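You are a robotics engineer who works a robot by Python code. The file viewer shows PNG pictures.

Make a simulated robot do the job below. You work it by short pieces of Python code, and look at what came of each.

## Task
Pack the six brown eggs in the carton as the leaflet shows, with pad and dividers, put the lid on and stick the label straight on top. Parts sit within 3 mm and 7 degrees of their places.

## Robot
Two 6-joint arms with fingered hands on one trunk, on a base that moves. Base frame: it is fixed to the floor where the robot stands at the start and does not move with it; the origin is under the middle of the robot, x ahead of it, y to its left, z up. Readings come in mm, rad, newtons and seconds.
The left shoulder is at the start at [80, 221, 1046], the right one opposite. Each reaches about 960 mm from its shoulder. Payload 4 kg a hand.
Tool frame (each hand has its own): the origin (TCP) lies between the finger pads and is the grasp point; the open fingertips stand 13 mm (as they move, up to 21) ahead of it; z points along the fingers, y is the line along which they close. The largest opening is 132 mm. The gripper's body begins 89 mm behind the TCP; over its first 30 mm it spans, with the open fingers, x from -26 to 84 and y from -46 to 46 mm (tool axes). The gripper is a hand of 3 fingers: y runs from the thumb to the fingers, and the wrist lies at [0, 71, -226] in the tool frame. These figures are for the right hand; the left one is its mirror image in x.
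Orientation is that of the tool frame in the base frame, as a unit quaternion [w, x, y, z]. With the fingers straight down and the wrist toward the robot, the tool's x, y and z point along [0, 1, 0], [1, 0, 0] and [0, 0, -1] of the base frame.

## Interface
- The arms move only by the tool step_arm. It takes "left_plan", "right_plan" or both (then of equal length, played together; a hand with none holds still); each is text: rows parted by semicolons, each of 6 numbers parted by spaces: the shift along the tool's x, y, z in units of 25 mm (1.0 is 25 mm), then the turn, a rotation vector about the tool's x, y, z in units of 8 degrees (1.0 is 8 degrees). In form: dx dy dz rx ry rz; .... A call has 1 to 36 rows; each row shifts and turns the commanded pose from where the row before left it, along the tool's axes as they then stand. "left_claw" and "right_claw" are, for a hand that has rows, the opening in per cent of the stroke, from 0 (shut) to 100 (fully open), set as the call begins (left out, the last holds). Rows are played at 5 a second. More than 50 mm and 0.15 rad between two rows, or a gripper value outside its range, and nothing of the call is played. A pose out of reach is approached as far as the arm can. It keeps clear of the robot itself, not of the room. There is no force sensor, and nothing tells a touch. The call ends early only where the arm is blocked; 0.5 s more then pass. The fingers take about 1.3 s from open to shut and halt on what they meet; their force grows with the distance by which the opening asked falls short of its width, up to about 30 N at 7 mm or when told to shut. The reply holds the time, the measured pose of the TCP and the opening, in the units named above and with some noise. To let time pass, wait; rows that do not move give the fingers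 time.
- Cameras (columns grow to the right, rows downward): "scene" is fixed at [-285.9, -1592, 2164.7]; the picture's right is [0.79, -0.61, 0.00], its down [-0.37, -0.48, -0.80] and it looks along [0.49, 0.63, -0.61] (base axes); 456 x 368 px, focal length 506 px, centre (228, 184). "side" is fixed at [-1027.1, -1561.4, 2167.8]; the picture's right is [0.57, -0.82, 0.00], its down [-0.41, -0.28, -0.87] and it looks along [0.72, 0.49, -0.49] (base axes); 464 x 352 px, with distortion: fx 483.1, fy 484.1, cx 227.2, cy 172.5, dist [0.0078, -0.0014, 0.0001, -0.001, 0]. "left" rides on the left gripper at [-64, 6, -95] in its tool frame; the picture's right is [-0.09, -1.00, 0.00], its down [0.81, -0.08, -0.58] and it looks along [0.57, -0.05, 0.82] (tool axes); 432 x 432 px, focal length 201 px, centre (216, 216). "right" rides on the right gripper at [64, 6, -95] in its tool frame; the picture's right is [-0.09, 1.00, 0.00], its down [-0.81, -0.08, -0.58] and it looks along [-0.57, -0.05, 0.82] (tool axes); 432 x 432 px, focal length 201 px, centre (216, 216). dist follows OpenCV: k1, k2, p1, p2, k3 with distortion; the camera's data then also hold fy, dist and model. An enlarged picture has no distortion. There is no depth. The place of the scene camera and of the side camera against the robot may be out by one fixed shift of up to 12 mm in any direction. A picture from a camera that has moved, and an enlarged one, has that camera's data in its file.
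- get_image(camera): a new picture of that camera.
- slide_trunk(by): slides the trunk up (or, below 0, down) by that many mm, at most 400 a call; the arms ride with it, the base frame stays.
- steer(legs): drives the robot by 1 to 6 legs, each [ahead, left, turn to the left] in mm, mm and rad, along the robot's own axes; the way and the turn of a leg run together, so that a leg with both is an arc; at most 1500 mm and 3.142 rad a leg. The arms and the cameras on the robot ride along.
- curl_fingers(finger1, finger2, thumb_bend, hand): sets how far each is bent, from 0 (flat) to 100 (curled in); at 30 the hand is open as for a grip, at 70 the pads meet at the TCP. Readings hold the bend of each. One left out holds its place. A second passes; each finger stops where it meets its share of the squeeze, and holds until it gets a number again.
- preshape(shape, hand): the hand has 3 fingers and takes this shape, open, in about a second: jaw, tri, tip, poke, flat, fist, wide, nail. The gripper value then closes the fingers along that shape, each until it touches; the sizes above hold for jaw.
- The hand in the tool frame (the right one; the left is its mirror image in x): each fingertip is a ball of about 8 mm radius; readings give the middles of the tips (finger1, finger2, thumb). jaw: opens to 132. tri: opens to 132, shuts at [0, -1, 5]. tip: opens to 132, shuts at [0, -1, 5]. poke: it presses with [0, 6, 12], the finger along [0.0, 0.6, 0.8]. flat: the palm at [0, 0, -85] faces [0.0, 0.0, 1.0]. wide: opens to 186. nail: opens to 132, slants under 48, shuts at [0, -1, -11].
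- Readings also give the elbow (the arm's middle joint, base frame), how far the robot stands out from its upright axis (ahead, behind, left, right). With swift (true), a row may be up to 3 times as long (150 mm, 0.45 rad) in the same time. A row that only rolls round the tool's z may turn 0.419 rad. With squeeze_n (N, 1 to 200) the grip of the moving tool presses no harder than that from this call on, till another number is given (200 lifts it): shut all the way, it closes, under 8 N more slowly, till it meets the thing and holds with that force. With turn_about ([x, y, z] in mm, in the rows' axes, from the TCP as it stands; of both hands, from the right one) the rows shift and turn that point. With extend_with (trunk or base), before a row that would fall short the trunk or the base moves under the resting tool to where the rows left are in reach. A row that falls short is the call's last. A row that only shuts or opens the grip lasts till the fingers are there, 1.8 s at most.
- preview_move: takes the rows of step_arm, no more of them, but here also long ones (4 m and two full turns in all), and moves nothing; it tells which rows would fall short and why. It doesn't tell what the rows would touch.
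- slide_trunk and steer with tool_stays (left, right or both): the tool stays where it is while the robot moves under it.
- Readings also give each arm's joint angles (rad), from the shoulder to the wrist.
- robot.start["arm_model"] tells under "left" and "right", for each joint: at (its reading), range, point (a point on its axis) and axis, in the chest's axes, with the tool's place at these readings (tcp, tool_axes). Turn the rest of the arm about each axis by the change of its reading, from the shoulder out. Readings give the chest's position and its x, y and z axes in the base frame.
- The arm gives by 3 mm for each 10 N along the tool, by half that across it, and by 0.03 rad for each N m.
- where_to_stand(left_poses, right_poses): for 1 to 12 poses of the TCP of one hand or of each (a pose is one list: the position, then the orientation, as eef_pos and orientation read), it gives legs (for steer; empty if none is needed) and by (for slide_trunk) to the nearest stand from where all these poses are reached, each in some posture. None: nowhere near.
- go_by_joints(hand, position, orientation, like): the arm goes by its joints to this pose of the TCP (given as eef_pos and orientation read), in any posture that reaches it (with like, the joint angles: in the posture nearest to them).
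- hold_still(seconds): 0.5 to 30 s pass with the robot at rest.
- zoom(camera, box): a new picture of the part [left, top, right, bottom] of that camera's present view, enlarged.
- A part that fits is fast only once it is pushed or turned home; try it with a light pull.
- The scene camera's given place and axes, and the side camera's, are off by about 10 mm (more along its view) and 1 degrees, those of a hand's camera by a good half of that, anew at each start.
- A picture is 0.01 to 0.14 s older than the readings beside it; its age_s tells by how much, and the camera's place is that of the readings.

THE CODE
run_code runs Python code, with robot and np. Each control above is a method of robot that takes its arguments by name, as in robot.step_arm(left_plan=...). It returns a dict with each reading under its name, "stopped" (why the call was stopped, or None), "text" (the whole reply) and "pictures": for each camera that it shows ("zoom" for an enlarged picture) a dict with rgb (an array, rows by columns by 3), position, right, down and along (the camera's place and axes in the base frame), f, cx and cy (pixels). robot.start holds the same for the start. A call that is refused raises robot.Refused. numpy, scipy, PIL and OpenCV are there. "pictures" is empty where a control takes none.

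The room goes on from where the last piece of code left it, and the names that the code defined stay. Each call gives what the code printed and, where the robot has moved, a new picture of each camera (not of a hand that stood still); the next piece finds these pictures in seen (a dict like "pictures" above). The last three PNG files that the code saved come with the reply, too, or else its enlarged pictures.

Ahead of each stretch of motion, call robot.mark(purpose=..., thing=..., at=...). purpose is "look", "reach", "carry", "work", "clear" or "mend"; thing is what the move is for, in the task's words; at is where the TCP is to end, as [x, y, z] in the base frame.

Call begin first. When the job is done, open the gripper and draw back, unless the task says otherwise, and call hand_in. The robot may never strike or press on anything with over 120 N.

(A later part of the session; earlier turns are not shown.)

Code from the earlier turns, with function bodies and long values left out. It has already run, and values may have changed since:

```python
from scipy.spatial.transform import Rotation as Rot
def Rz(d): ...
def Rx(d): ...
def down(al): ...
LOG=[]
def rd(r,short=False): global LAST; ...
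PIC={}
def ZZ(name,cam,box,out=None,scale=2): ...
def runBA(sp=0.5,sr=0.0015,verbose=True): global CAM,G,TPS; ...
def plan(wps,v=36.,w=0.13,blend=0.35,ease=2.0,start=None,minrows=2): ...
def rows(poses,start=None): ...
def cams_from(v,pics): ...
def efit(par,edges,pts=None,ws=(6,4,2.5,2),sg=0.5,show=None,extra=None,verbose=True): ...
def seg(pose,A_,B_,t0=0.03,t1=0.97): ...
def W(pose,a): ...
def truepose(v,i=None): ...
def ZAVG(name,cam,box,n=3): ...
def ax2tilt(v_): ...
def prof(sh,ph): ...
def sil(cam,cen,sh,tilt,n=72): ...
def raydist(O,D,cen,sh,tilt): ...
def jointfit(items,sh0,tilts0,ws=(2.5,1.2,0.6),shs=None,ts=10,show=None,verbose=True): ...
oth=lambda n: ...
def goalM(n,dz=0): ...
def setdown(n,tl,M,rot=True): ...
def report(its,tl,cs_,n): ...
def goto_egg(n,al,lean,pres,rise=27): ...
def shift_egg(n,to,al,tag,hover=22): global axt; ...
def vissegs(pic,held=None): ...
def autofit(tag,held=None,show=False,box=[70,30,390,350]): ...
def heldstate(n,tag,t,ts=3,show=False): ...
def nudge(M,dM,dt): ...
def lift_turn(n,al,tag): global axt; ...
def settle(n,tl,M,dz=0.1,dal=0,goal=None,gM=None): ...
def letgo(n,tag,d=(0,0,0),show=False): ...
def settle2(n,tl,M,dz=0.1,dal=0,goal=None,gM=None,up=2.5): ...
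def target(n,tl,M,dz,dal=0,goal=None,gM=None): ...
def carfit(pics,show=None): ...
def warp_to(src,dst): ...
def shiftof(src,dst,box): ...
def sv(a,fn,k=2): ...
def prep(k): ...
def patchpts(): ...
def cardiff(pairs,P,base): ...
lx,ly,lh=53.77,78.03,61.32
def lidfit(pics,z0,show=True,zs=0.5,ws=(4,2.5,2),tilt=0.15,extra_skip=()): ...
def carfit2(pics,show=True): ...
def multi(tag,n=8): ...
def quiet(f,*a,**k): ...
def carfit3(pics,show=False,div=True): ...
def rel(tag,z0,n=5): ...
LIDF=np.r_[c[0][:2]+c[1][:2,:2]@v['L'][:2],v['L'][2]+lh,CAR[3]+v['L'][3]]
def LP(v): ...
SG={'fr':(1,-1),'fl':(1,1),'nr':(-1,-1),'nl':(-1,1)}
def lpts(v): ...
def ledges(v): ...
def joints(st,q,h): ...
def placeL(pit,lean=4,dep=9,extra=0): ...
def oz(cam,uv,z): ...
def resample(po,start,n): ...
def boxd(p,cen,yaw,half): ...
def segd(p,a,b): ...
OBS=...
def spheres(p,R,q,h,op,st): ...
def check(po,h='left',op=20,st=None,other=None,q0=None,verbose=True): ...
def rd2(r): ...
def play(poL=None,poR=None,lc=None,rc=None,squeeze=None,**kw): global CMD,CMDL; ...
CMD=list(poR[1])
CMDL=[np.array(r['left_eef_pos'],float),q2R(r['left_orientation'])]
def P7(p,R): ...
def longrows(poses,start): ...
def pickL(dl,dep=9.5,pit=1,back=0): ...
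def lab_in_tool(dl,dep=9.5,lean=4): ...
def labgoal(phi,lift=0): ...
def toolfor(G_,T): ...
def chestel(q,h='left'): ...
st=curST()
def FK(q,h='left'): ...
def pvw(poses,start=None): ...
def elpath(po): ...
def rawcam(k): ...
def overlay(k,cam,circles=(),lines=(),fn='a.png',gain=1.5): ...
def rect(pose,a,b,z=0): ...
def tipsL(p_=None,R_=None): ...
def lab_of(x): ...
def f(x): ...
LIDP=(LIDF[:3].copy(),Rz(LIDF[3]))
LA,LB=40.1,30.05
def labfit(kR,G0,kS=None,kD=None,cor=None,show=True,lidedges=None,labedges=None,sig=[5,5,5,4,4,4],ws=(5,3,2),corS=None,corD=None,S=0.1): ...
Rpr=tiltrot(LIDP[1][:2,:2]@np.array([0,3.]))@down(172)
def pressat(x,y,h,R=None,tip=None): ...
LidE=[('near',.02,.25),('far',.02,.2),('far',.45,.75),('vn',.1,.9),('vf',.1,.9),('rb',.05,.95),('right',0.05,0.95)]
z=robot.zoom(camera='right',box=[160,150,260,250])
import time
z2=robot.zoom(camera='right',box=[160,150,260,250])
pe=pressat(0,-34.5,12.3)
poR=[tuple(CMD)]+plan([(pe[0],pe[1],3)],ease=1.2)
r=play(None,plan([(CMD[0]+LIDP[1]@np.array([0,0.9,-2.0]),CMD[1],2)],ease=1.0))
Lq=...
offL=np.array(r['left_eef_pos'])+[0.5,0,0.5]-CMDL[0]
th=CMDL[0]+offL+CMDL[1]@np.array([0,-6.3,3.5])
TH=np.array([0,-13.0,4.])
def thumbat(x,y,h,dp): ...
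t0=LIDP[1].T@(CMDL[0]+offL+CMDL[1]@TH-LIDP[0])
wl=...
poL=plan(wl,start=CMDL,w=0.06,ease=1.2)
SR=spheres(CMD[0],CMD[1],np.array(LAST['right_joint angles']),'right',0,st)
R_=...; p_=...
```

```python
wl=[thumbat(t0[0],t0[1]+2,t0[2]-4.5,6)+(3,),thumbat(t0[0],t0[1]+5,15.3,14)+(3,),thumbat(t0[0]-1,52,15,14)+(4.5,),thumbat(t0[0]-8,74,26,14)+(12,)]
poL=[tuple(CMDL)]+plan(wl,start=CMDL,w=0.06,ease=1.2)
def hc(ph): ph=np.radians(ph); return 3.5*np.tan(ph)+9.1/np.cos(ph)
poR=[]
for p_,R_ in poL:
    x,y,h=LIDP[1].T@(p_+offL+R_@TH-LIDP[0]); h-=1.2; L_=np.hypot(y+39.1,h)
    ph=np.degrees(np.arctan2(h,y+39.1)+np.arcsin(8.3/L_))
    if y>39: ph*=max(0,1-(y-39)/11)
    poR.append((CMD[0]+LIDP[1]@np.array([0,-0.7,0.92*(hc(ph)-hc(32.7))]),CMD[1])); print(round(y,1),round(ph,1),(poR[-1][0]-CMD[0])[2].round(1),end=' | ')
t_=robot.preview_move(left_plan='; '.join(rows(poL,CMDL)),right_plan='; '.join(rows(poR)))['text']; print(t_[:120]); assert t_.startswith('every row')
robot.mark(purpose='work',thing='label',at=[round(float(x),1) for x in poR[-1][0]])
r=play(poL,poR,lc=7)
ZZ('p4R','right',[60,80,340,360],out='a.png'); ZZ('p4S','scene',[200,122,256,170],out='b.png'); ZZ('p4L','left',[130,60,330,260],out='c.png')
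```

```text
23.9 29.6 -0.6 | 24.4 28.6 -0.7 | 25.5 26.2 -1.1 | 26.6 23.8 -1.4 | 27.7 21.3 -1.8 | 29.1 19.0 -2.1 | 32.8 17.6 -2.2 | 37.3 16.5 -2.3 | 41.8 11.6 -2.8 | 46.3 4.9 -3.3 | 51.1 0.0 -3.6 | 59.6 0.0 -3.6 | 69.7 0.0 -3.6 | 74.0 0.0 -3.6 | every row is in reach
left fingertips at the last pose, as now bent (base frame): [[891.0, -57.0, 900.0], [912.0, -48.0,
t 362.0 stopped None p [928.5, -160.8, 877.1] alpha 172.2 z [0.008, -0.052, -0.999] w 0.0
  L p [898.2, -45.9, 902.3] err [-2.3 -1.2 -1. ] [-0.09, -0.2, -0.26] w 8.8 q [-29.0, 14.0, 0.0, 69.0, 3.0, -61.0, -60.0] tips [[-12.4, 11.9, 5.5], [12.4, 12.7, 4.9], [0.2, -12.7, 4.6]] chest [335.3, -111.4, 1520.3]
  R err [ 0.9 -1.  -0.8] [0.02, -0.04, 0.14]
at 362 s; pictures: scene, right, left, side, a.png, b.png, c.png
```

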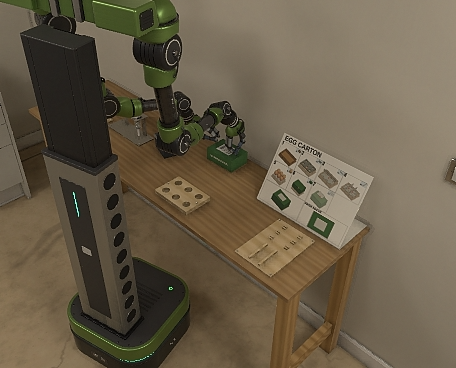

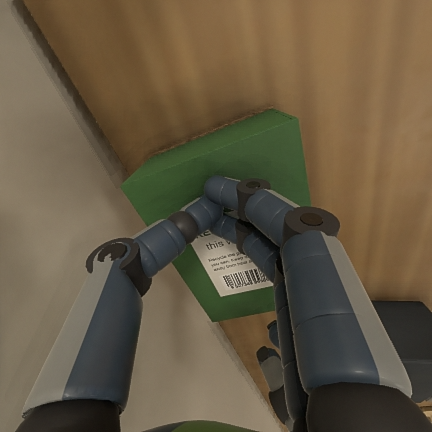

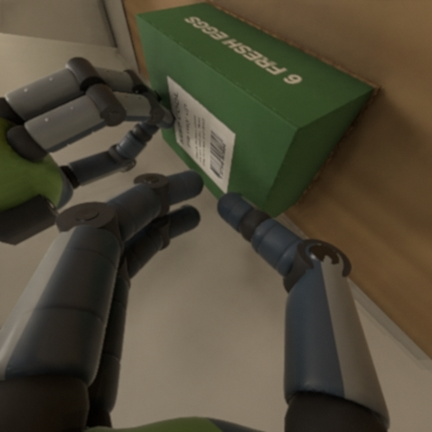

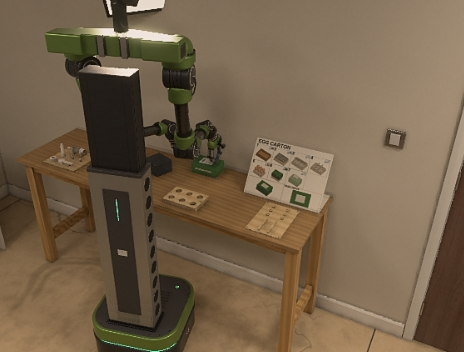

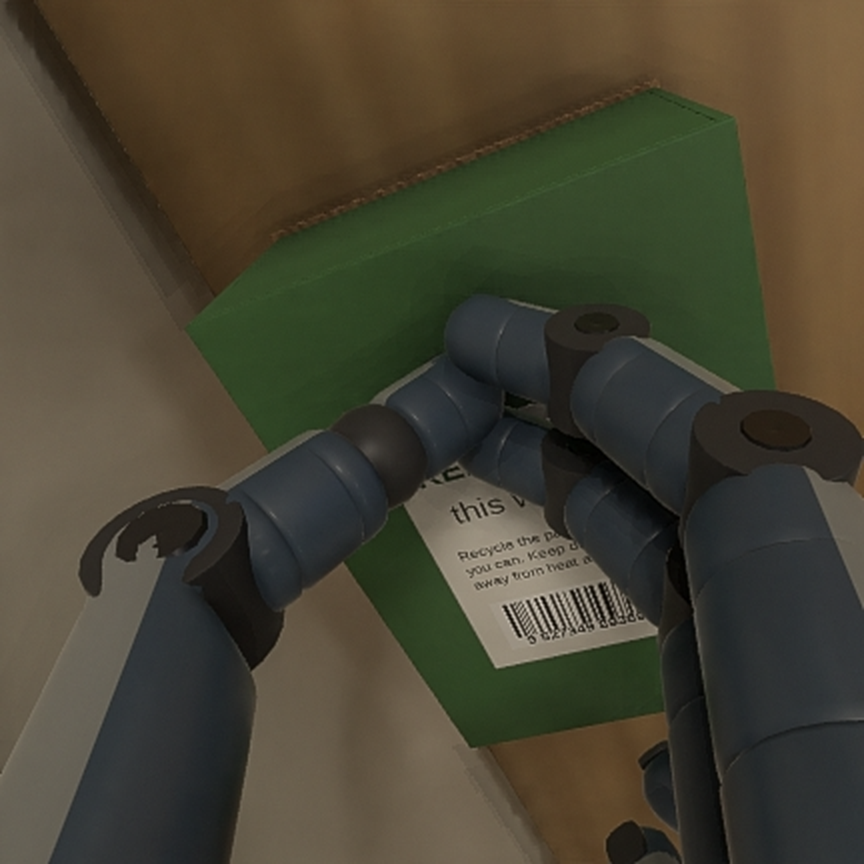

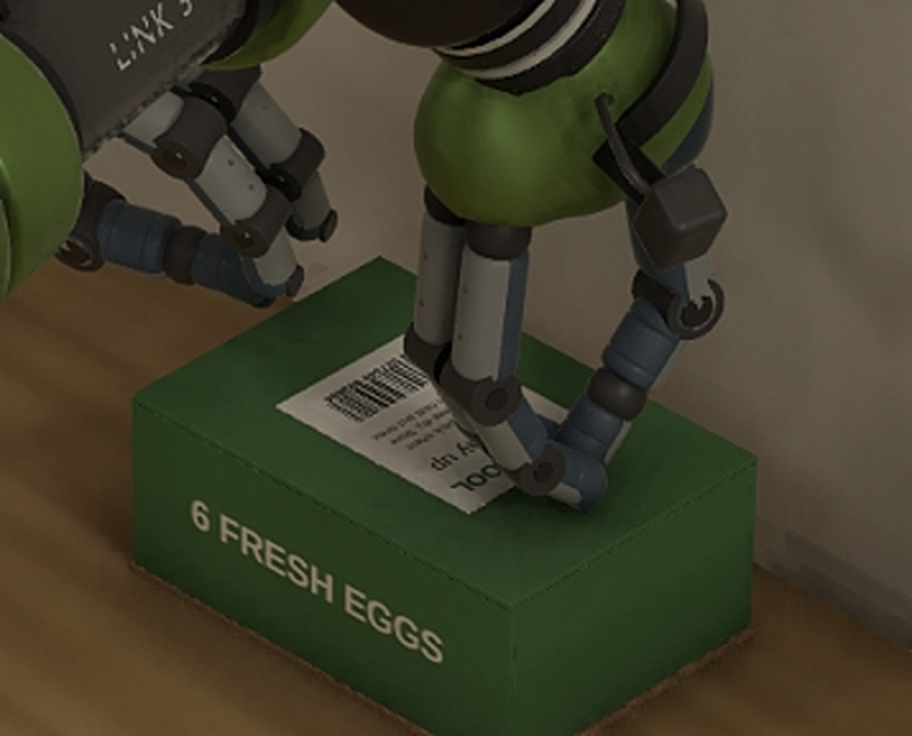

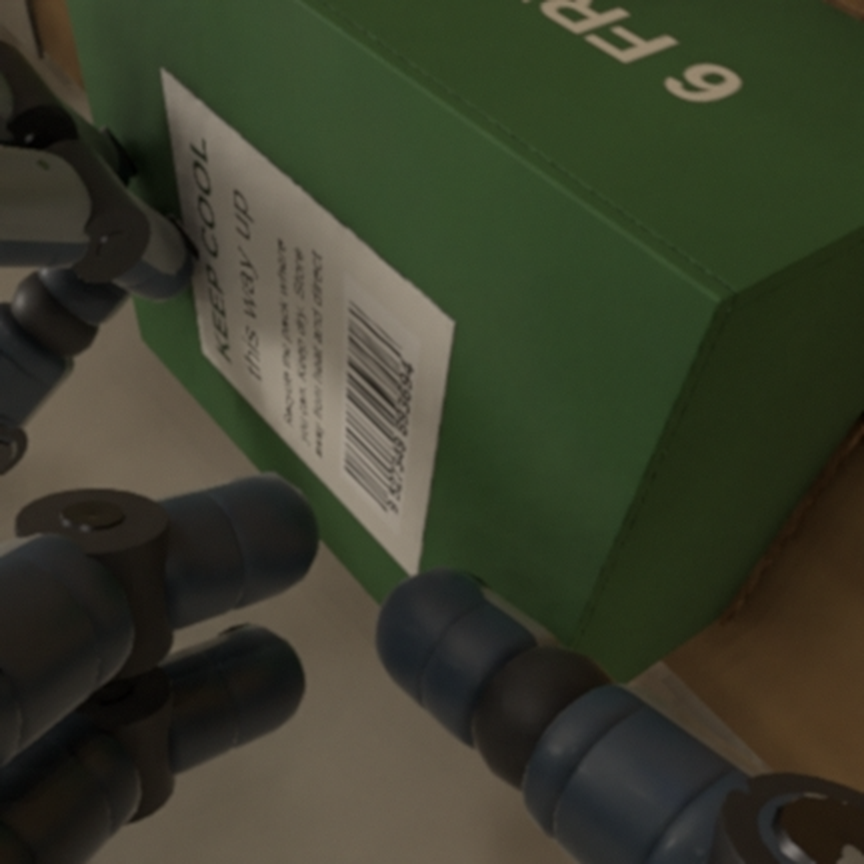

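```python
G0=labgoal(0)
LidE2=[('near',.02,.3),('far',.02,.15),('far',.45,.97),('left',.5,.97),('vn',.1,.9),('vf',.1,.9),('rb',.05,.95),('right',0.05,0.95)]
Lq=labfit('p4R',G0,'p4S',None,labedges=[('R','Lf',.25,.97),('R','N',.4,.97),('S','F',.03,.25),('S','R',.03,.97),('S','N',.03,.75)],cor={'nl':(496,668),'D':(472,747),'B':(186,328),'A':(736,120)},corS={'fr':(470,513),'nr':(277,407)},sig=[4,4,.3,.3,.3,3],ws=(6,4,3,2),lidedges=LidE2)
print('centre',LIDP[1].T@(Lq[0]-LIDP[0]))
p_,R_=TPS[len(LOG)-1]; print([(LIDP[1].T@(p_+R_@np.array(t_)-LIDP[0])).round(1).tolist() for t_ in r['right_fingertips']])
```

```text
L [1.33, 2.48, -0.21, -0.12, 0.03, -0.43] +- [0.26, 0.39, 0.33, 0.19, 0.23, 0.27]
  S [40.12, 30.08] +- [0.1, 0.09]
  st178 [0.14, 0.04, -0.14, -1.23, 1.07, -0.01] +- [0.07, 0.19, 0.06, 0.13, 0.06, 0.11]
  edges [0.2, -0.16, -0.09, -0.44, 0.16, -0.36, 0.3, -0.54, 0.02, 0.17, 0.06, -0.1, -0.27]
{'fr': [-29.02, -37.39, 0.69], 'fl': [31.08, -37.84, 0.65], 'nr': [-28.42, 42.81, 0.52], 'nl': [31.68, 42.36, 0.49]}
tilt -0.1 far edge mid [1.03, -37.61, 0.67] edge yaw -0.43 edge roll -0.03
right true-cmd [ 0.1 -1.6 -0.2]
centre [1.3 2.5 0.6]
[[-5.5, -60.1, 10.0], [3.0, -37.6, 8.7], [5.0, -49.9, 9.9]]
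at 362 s; pictures: a.png, b.png
```

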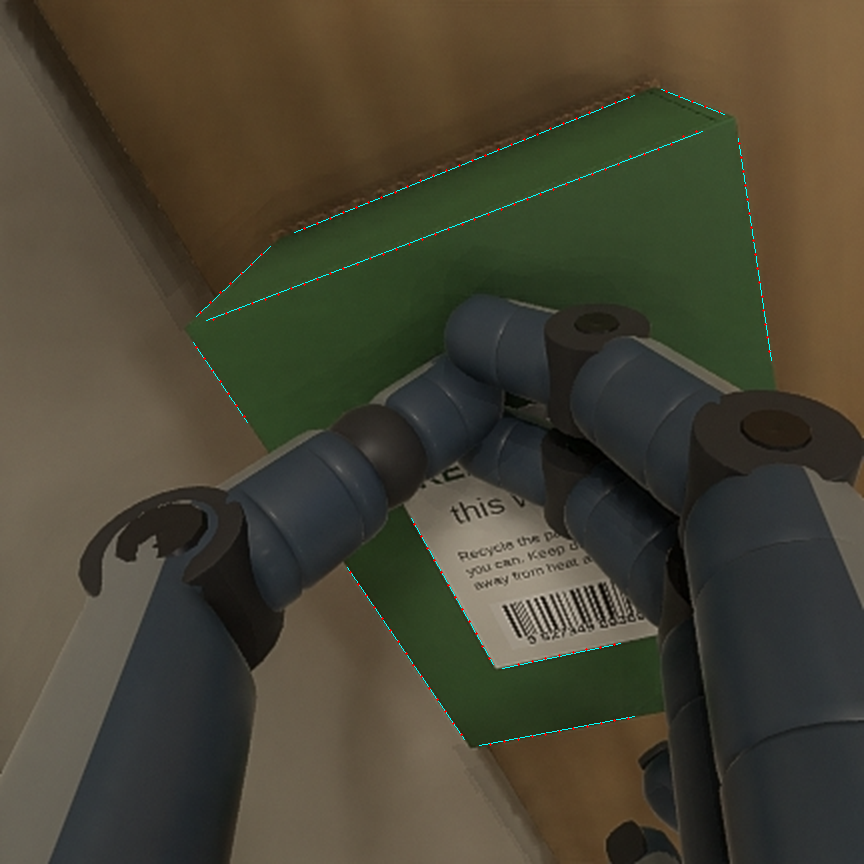

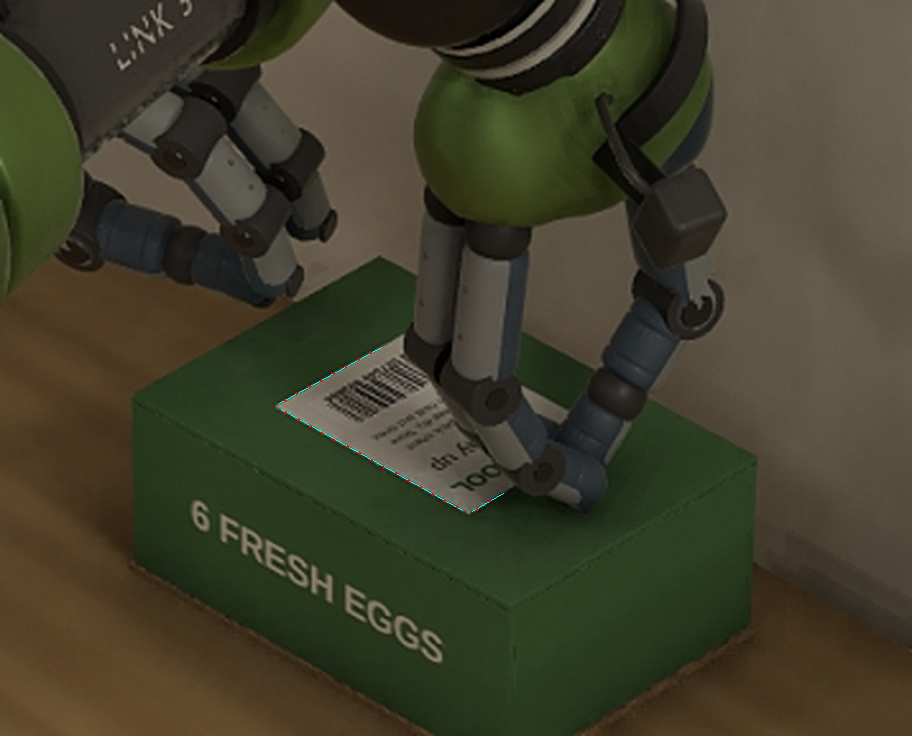

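```python
ZZ('p5L','left',[125,5,335,215]); ZZ('p5R','right',[110,90,330,330]); ZAVG('p5S','scene',[200,130,256,178],3); ZAVG('p5D','side',[182,140,238,186],3)
def camfree(cam,d):
    Q=Rot.from_rotvec(np.radians(d[:3])).as_matrix(); o=dict(cam)
    for k in ('right','down','along'): o[k]=Q@np.array(cam[k])
    o['position']=np.array(cam['position'])+d[3:]; return o
_cf=cams_from
def cams_from(v,pics):
    o=_cf(v,[k for k in pics if PIC[k]['cam']!='left'])
    for k in pics:
        if PIC[k]['cam']=='left': o[k]=camfree(PIC[k],v.get('cl',np.zeros(6)))
    return o
sv(PIC['p5L']['rgb']*1.7,'a.png'); sv(PIC['p5D']['rgb']*1.5,'b.png')
```

```text
at 362 s; pictures: a.png, b.png
```

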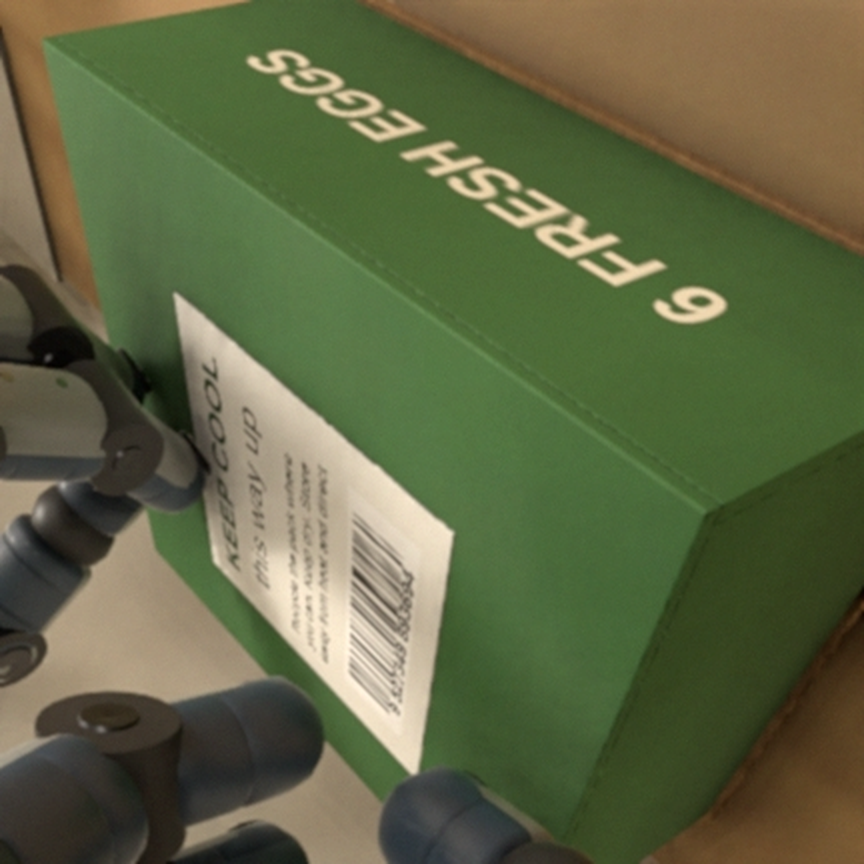

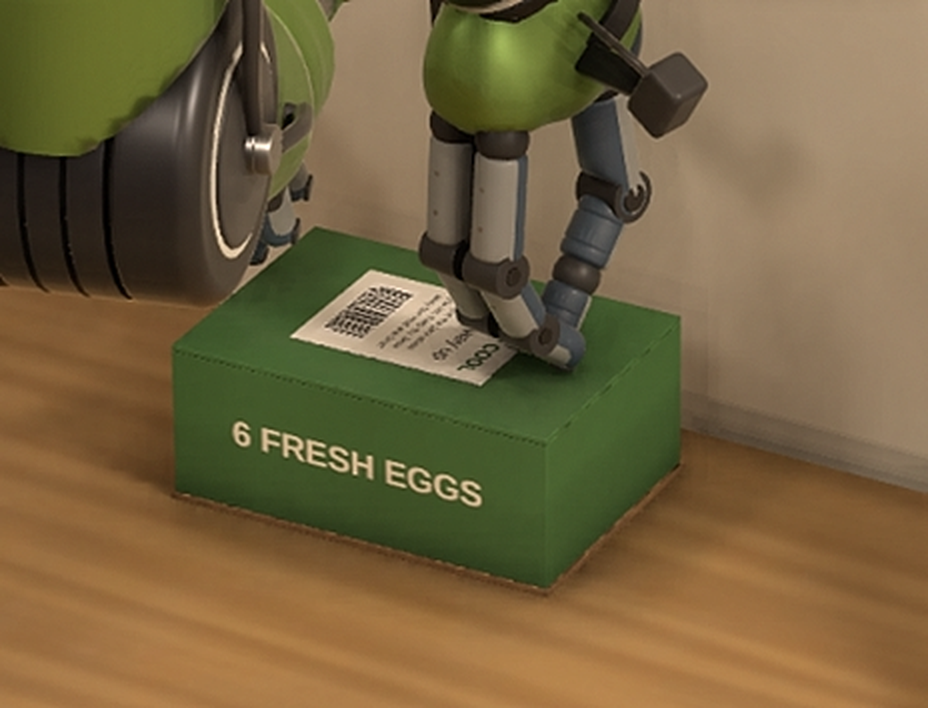

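```python
LE={'near':((-lx,-ly,0),(-lx,ly,0)),'far':((lx,-ly,0),(lx,ly,0)),'right':((-lx,-ly,0),(lx,-ly,0)),'left':((-lx,ly,0),(lx,ly,0)),'vn':((-lx,-ly,0),(-lx,-ly,-lh)),'vf':((lx,-ly,0),(lx,-ly,-lh)),'vl':((-lx,ly,0),(-lx,ly,-lh)),'rb':((-lx,-ly,-lh),(lx,-ly,-lh)),'nb':((-lx,-ly,-lh),(-lx,ly,-lh))}
AE={'F':((LA,-LB,0),(LA,LB,0)),'R':((LA,-LB,0),(-LA,-LB,0)),'Lf':((LA,LB,0),(-LA,LB,0)),'N':((-LA,-LB,0),(-LA,LB,0))}
def flatfit(spec,show=None,pts_=None,g=(1.3,2.4,-0.4),zs=0.2,ws=(4,3,2)):
    def lid(v): d=v['lid']; return LIDP[0]+LIDP[1]@np.r_[d[:2],0],Rz(LIDF[3]+d[2])
    def lab(v): L=lid(v); d=v['lab']; return W(L,(d[0],d[1],v['z'])),L[1]@Rz(-90+d[2])
    def edges(v): return [(k,)+seg(lid(v) if n in LE else lab(v),*(LE.get(n) or AE[n]),t0,t1) for k,E in spec.items() for n,t0,t1 in E]
    def pts(v): return [(k,W(lid(v),{'A':(-lx,-ly,0),'B':(lx,-ly,0),'C':(-lx,ly,0),'D':(lx,ly,0)}[n]) if n in 'ABCD' else W(lab(v),(SG[n][0]*LA,SG[n][1]*LB,0)),np.array(uv,float),4) for k,D in pts_.items() if k in spec for n,uv in D.items()]
    par={'lid':(np.zeros(3),[1.5,1.5,.5]),'lab':(np.array(g,float),[4,4,3]),'z':(0.8,zs),'scene':(np.zeros(2),.3),'side':(np.zeros(2),.3)}
    for k in spec:
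        if PIC[k]['cam']=='right': par['st%d'%PIC[k]['state']]=(np.zeros(6),[.3,.3,.3,2,2,2])
        if PIC[k]['cam']=='left': par['cl']=(np.zeros(6),[1,1,1,5,5,5])
    use=pts_ and any(k in pts_ for k in spec)
    v=quiet(efit,par,edges,pts if use else None,ws=ws,show=show); print(list(spec),'label on lid',v['lab'].round(2).tolist(),'z %.2f'%v['z'],'lid',v['lid'].round(2).tolist()); return v
SP={'p5L':[('right',.03,.5),('far',.03,.4),('vn',.05,.8),('left',.05,.9),('vl',.05,.5),('nb',.3,.85),('F',.03,.35),('F',.7,.97),('R',.03,.97),('Lf',.03,.97),('N',.03,.95)],
    'p5R':LidE2+[('Lf',.25,.97),('N',.4,.97)],
    'p5S':[('left',.03,.97),('far',.03,.2),('far',.92,.99),('far',.45,.55),('vf',.05,.95),('vl',.05,.95),('vn',.05,.95),('nb',.03,.97),('rb',.03,.97),('F',.03,.25),('R',.03,.97),('N',.03,.75)],
    'p5D':[('left',.03,.3),('left',.7,.97),('far',.03,.15),('far',.72,.97),('vf',.05,.95),('vl',.05,.95),('vn',.05,.95),('nb',.03,.97),('rb',.03,.97),('F',.03,.35),('R',.03,.97),('N',.03,.97),('Lf',.7,.97)]}
PT={'p5L':{'A':(46,38),'B':(156,552),'C':(710,514),'D':(566,842),'fr':(174,292),'nr':(454,533),'nl':(417,775),'fl':(213,563)}}
v=flatfit(SP,show=['p5L','p5R','p5S'],pts_=PT)
for k in SP: flatfit({k:SP[k]},pts_=PT,zs=0.05)
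```

```text
['p5L', 'p5R', 'p5S', 'p5D'] label on lid [1.04, 1.96, -0.39] z 0.88 lid [-0.13, 0.38, 0.06]
['p5L'] label on lid [-0.01, 2.88, -0.25] z 1.27 lid [-0.01, -0.21, 0.02]
['p5R'] label on lid [1.26, 1.82, -0.49] z 0.80 lid [0.32, -0.48, 0.17]
['p5S'] label on lid [1.32, 2.18, -0.3] z 0.80 lid [-0.3, 0.24, 0.15]
['p5D'] label on lid [1.36, 1.98, -0.21] z 0.80 lid [0.03, 0.53, -0.01]
at 362 s; pictures: a.png, b.png, c.png
```

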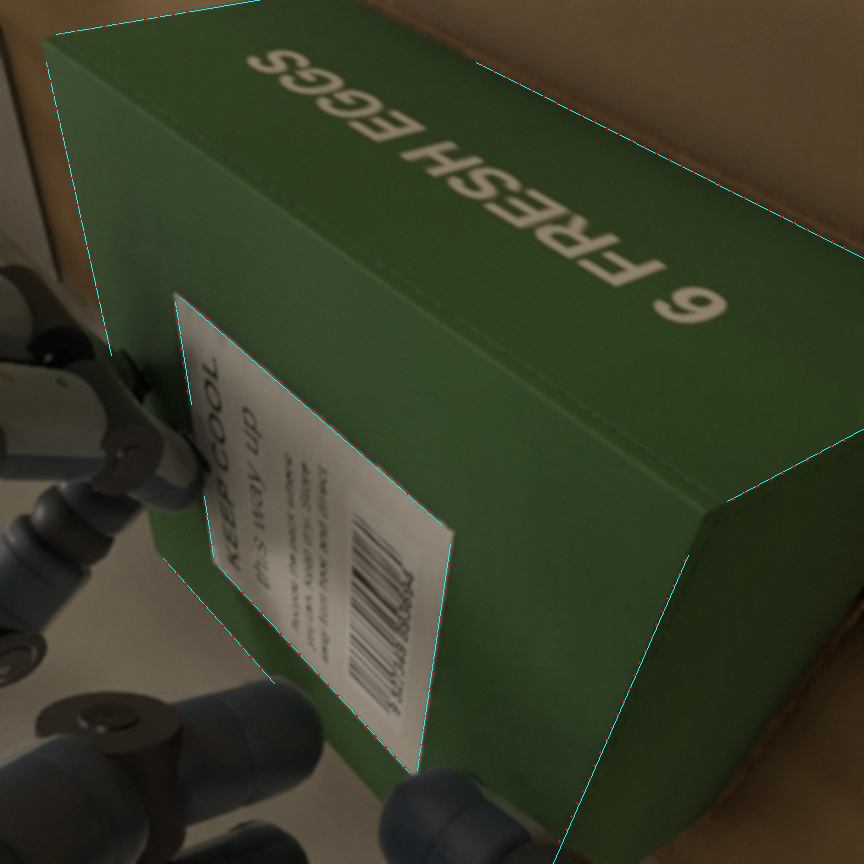

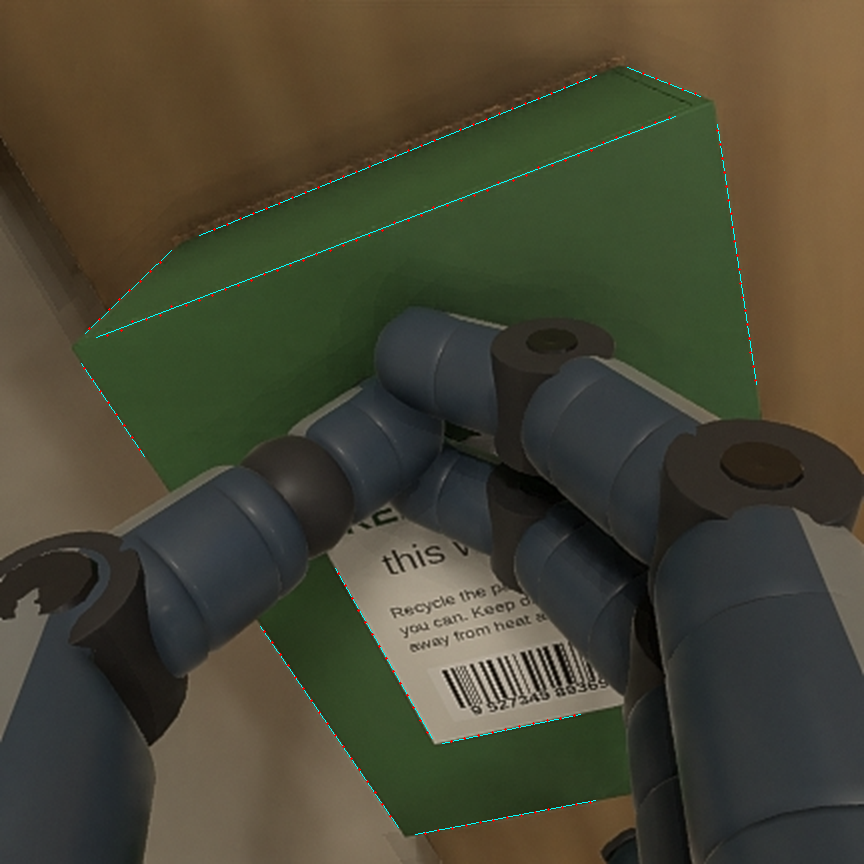

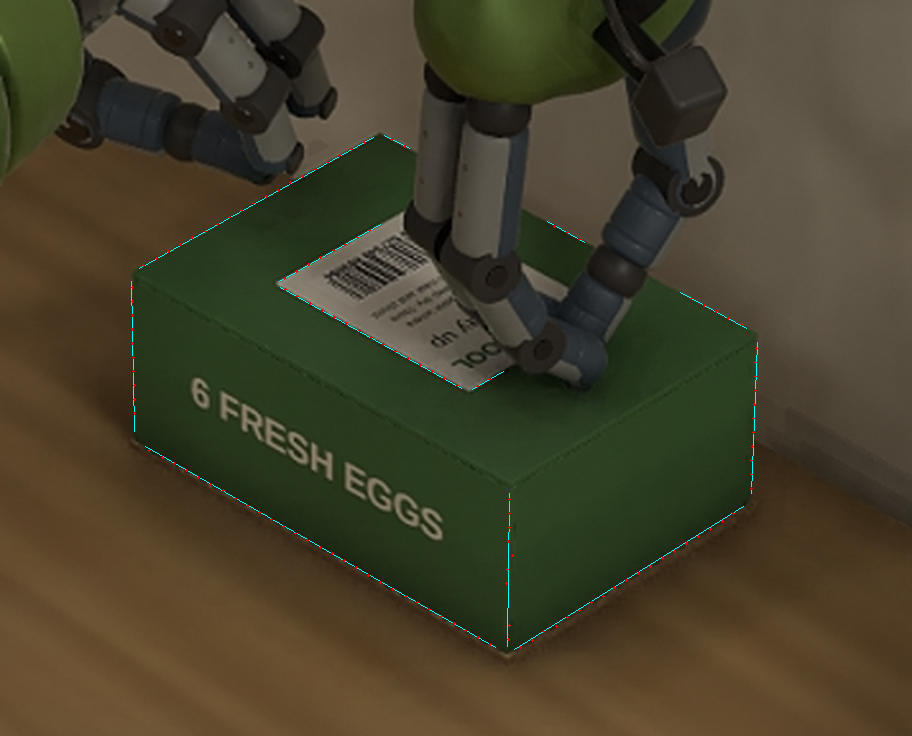

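```python
offR=np.array([-0.1,0.3,-0.8]); F2=np.array([-11.9,3.3,4.1])
c0=CMD[0].copy()
wR=[(c0+[0,0,6],Rpr,4),pressat(1,1,15)+(12,),pressat(1,2.5,8.0)+(3,)]
poR=plan(wR,ease=1.2); last=poR[-1]
poR+=[last]+plan([pressat(-0.3,-0.1,8.0)+(1.0,)],start=last,ease=1.0)
pLend=CMDL[0]+np.array([-55,70,75.])
poL=plan([(CMDL[0]+[-10,25,18],CMDL[1],14),(pLend,CMDL[1],22)],start=CMDL)
check(poL,op=np.clip(9+20*np.arange(len(poL)),9,66),other=spheres(*poR[-1],np.array(LAST['right_joint angles']),'right',0,st)); check(poR,'right',0)
t_=robot.preview_move(left_plan='; '.join(rows(poL+[poL[-1]]*(len(poR)-len(poL)),CMDL)),right_plan='; '.join(rows(poR)))['text']; print(t_[:120]); assert t_.startswith('every row')
robot.mark(purpose='work',thing='label',at=[round(float(x),1) for x in poR[-1][0]])
r=play(poL,poR,lc=50)
ZZ('p6R','right',[90,60,340,310]); ZAVG('p6S','scene',[200,130,256,178],3); ZAVG('p6D','side',[182,140,238,186],3); ZZ('p6L','left',[100,0,360,260])
sv(PIC['p6R']['rgb']*1.5,'a.png'); sv(PIC['p6S']['rgb']*1.5,'b.png'); sv(PIC['p6D']['rgb']*1.5,'c.png')
```

```text
left 9 rows; joint margin (38, 4, 8) q [-20.0, 3.0, 95.0, 6.0, -77.0, -67.0] {'table': (79, 'td', 2), 'disp': (47, 'tm', 4), 'bar': (118, 'cam', 4), 'shelf': (154, 'body', 8), 'pump': (117, 'fore', 4), 'lid': (20, 't', 0), 'wall': (72, 'f', 0), 'other': (27, 'f', 'fm', 1)}
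right 14 rows; joint margin (29, 5, 1) q [-6.0, 4.0, 84.0, -29.0, -58.0, -137.0] {'table': (63, 'f', 8), 'disp': (174, 'fm', 9), 'bar': (261, 'fm', 9), 'shelf': (347, 'wrist', 8), 'pump': (324, 'wrist', 9), 'lid': (0, 'f', 13), 'wall': (34, 'tm', 0)}
every row is in reach
left fingertips at the last pose, as now bent (base frame): [[837.0, 8.0, 980.0], [857.0, 18.0, 98
t 365.4 stopped None p [919.7, -123.5, 879.0] alpha 172.2 z [0.008, -0.052, -0.999] w 0.0
  L p [843.7, 26.0, 977.3] err [-1.8  0.7 -1. ] [-0.05, -0.07, -0.32] w 65.0 q [-20.0, 3.0, 0.0, 95.0, 6.0, -77.0, -68.0] tips [[-11.7, 40.7, 5.0], [11.9, 40.8, 5.2], [0.0, -41.6, 4.0]] chest [334.8, -110.9, 1518.5]
  R err [-0.1  1.5  1.1] [0.02, -0.04, 0.14]
at 365 s; pictures: scene, right, left, side, a.png, b.png, c.png
```

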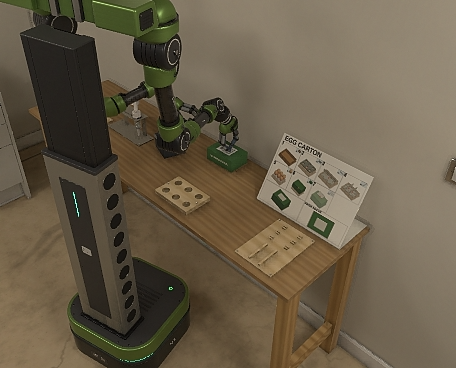

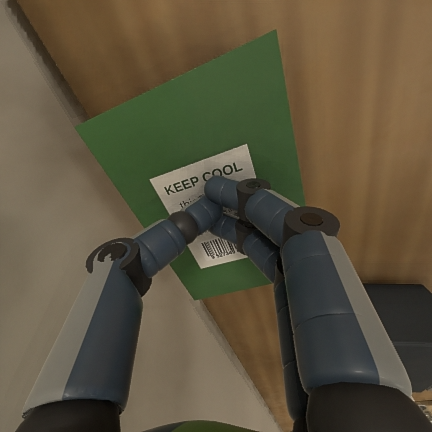

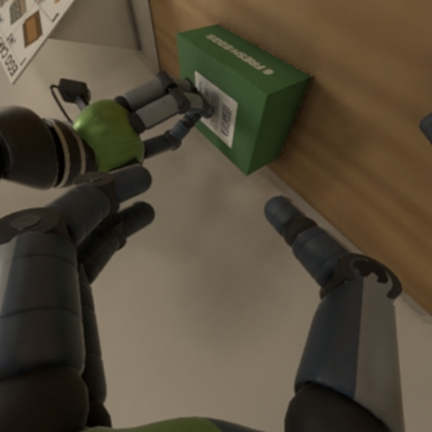

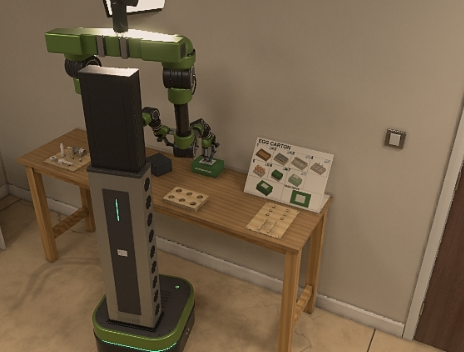

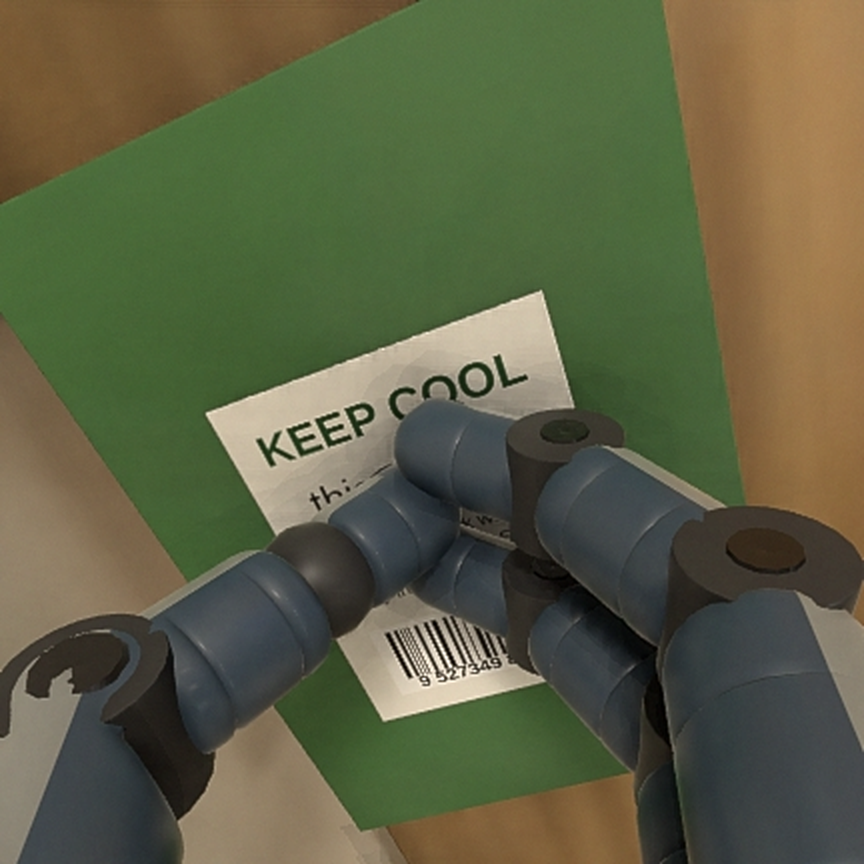

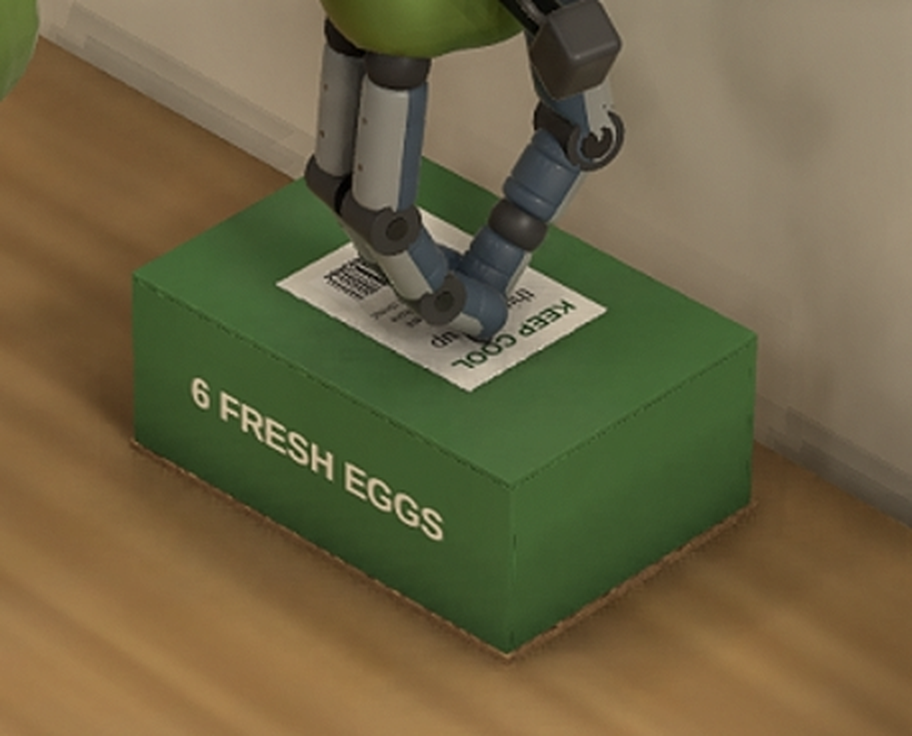

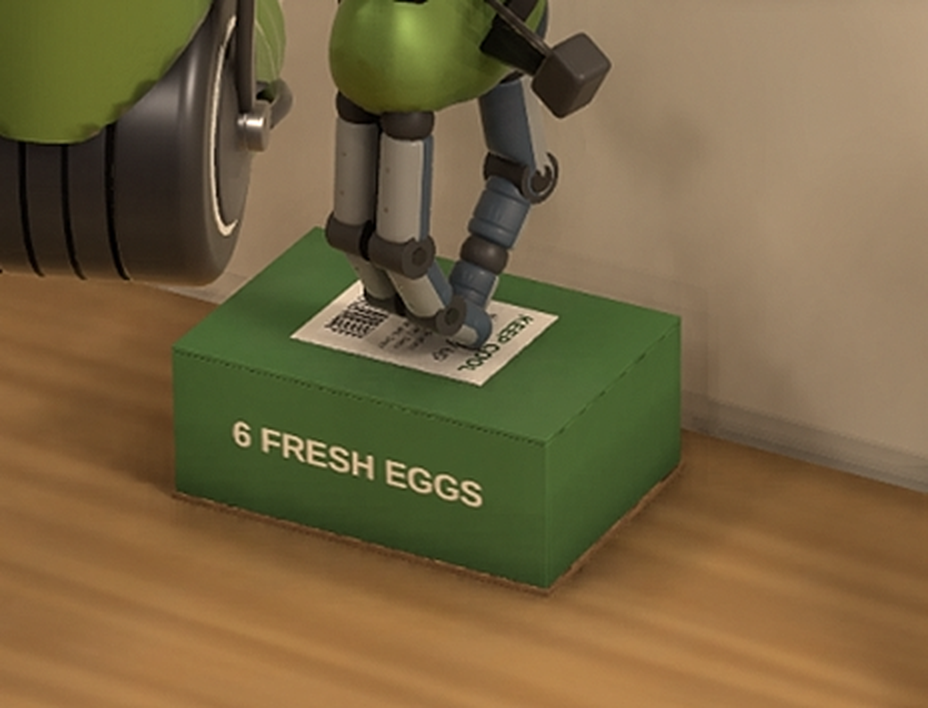

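```python
ZZ('p6R','right',[60,20,350,310])
SP6={'p6R':[('near',.02,.35),('far',.02,.25),('far',.75,.97),('left',.4,.97),('right',0.03,0.97),('F',.03,.97),('Lf',.03,.22),('Lf',.8,.97),('R',.03,.2),('N',.45,.97)],
    'p6S':[('left',.03,.6),('far',.03,.4),('far',.7,.85),('vf',.05,.95),('vl',.05,.95),('vn',.05,.95),('nb',.03,.97),('rb',.03,.97),('F',.03,.97),('R',.03,.97),('N',.03,.5),('Lf',.03,.35)],
    'p6D':[('left',.03,.2),('left',.5,.97),('far',.03,.4),('vf',.05,.95),('vl',.05,.95),('vn',.05,.95),('nb',.03,.97),('rb',.03,.97),('F',.03,.97),('R',.03,.97),('N',.03,.8),('Lf',.03,.3)]}
v=flatfit(SP6,show=['p6R'],ws=(8,5,3,2))
for k in SP6: flatfit({k:SP6[k]},zs=0.05,ws=(8,5,3,2))
i=len(LOG)-1; p_,R_=truepose(v,i); print('true-cmd',p_-CMD[0],[(LIDP[1].T@(p_+R_@np.array(t_)-LIDP[0])).round(1).tolist() for t_ in r['right_fingertips']])
ZZ('p6L','left',[170,70,250,150],out='b.png')
```

```text
['p6R', 'p6S', 'p6D'] label on lid [1.1, 1.71, -0.48] z 0.97 lid [-0.23, 0.28, 0.12]
['p6R'] label on lid [1.16, 1.76, -0.6] z 0.81 lid [0.22, -0.46, 0.17]
['p6S'] label on lid [1.32, 2.0, -0.13] z 0.80 lid [-0.34, 0.18, 0.06]
['p6D'] label on lid [1.28, 1.86, -0.03] z 0.80 lid [-0.06, 0.39, 0.06]
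true-cmd [-0.3  0.4  0.6] [[-8.8, -22.5, 10.8], [-0.3, -0.0, 9.4], [1.7, -12.4, 10.6]]
at 365 s; pictures: a.png, b.png
```

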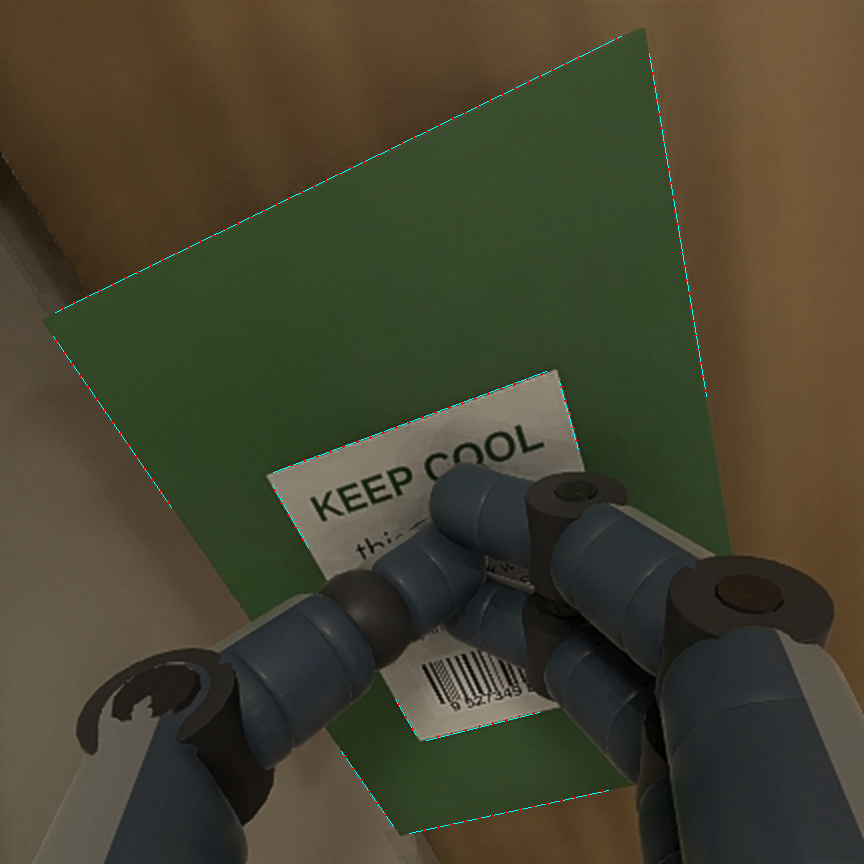

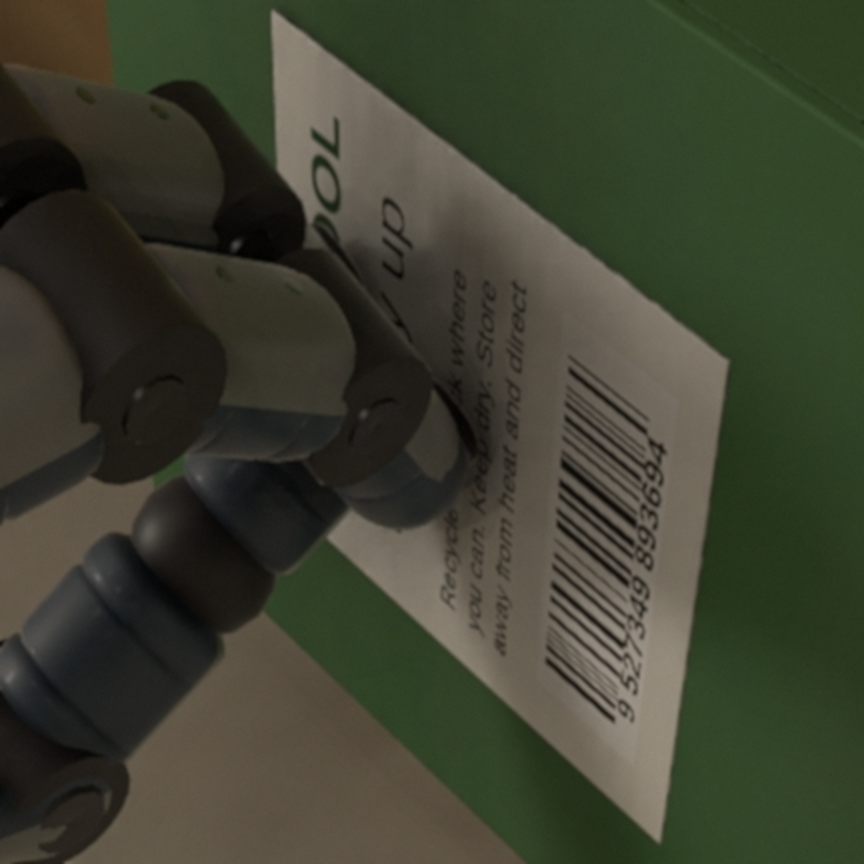

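```python
Rv=down(172); offR=np.array([-0.2,0.4,-0.5])
a=pressat(0.5,0.5,3.8,Rv); b=pressat(1,32,3.8,Rv)
poR=plan([(a[0],Rv,2.2)],ease=1.0); poR+=[poR[-1]]*3
poR+=plan([(a[0]+[0,0,11],Rv,5),(b[0]+[0,0,11],Rv,14),(b[0],Rv,3.5)],start=poR[-1],ease=1.0); poR+=[poR[-1]]*2
check(poR,'right',0,other=spheres(CMDL[0],CMDL[1],np.array(LAST['left_joint angles']),'left',66,st))
t_=robot.preview_move(right_plan='; '.join(rows(poR)))['text']; print(t_[:40]); assert t_.startswith('every row')
robot.mark(purpose='work',thing='label',at=[round(float(x),1) for x in b[0]])
r=play(None,poR)
ZZ('p7S','scene',[200,124,260,176],out='a.png')
```

```text
right 18 rows; joint margin (33, 5, 8) q [-9.0, 6.0, 82.0, -28.0, -57.0, -133.0] {'table': (59, 'f', 17), 'disp': (149, 'fm', 17), 'bar': (239, 'fm', 15), 'shelf': (330, 'wrist', 17), 'pump': (307, 'wrist', 15), 'lid': (-5, 'f', 3), 'wall': (36, 'tm', 10), 'other': (30, 'wrist', 'fm', 17)}
every row is in reach
right fingertips a
t 369.1 stopped None p [917.8, -92.1, 877.8] alpha 172.3 z [0.004, -0.005, -1.0] w 0.0
  L p [843.7, 25.2, 978.8] err [-1.8 -0.1  0.5] [0.09, -0.2, -0.34] w 65.0 q [-20.0, 3.0, 0.0, 95.0, 6.0, -77.0, -68.0] tips [[-11.7, 40.7, 5.0], [11.9, 40.8, 5.2], [0.0, -41.6, 4.0]] chest [332.3, -111.2, 1520.4]
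  R err [0.9 1.3 5.1] [-0.26, -0.23, 0.3]
at 369 s; pictures: scene, right, side, a.png
```

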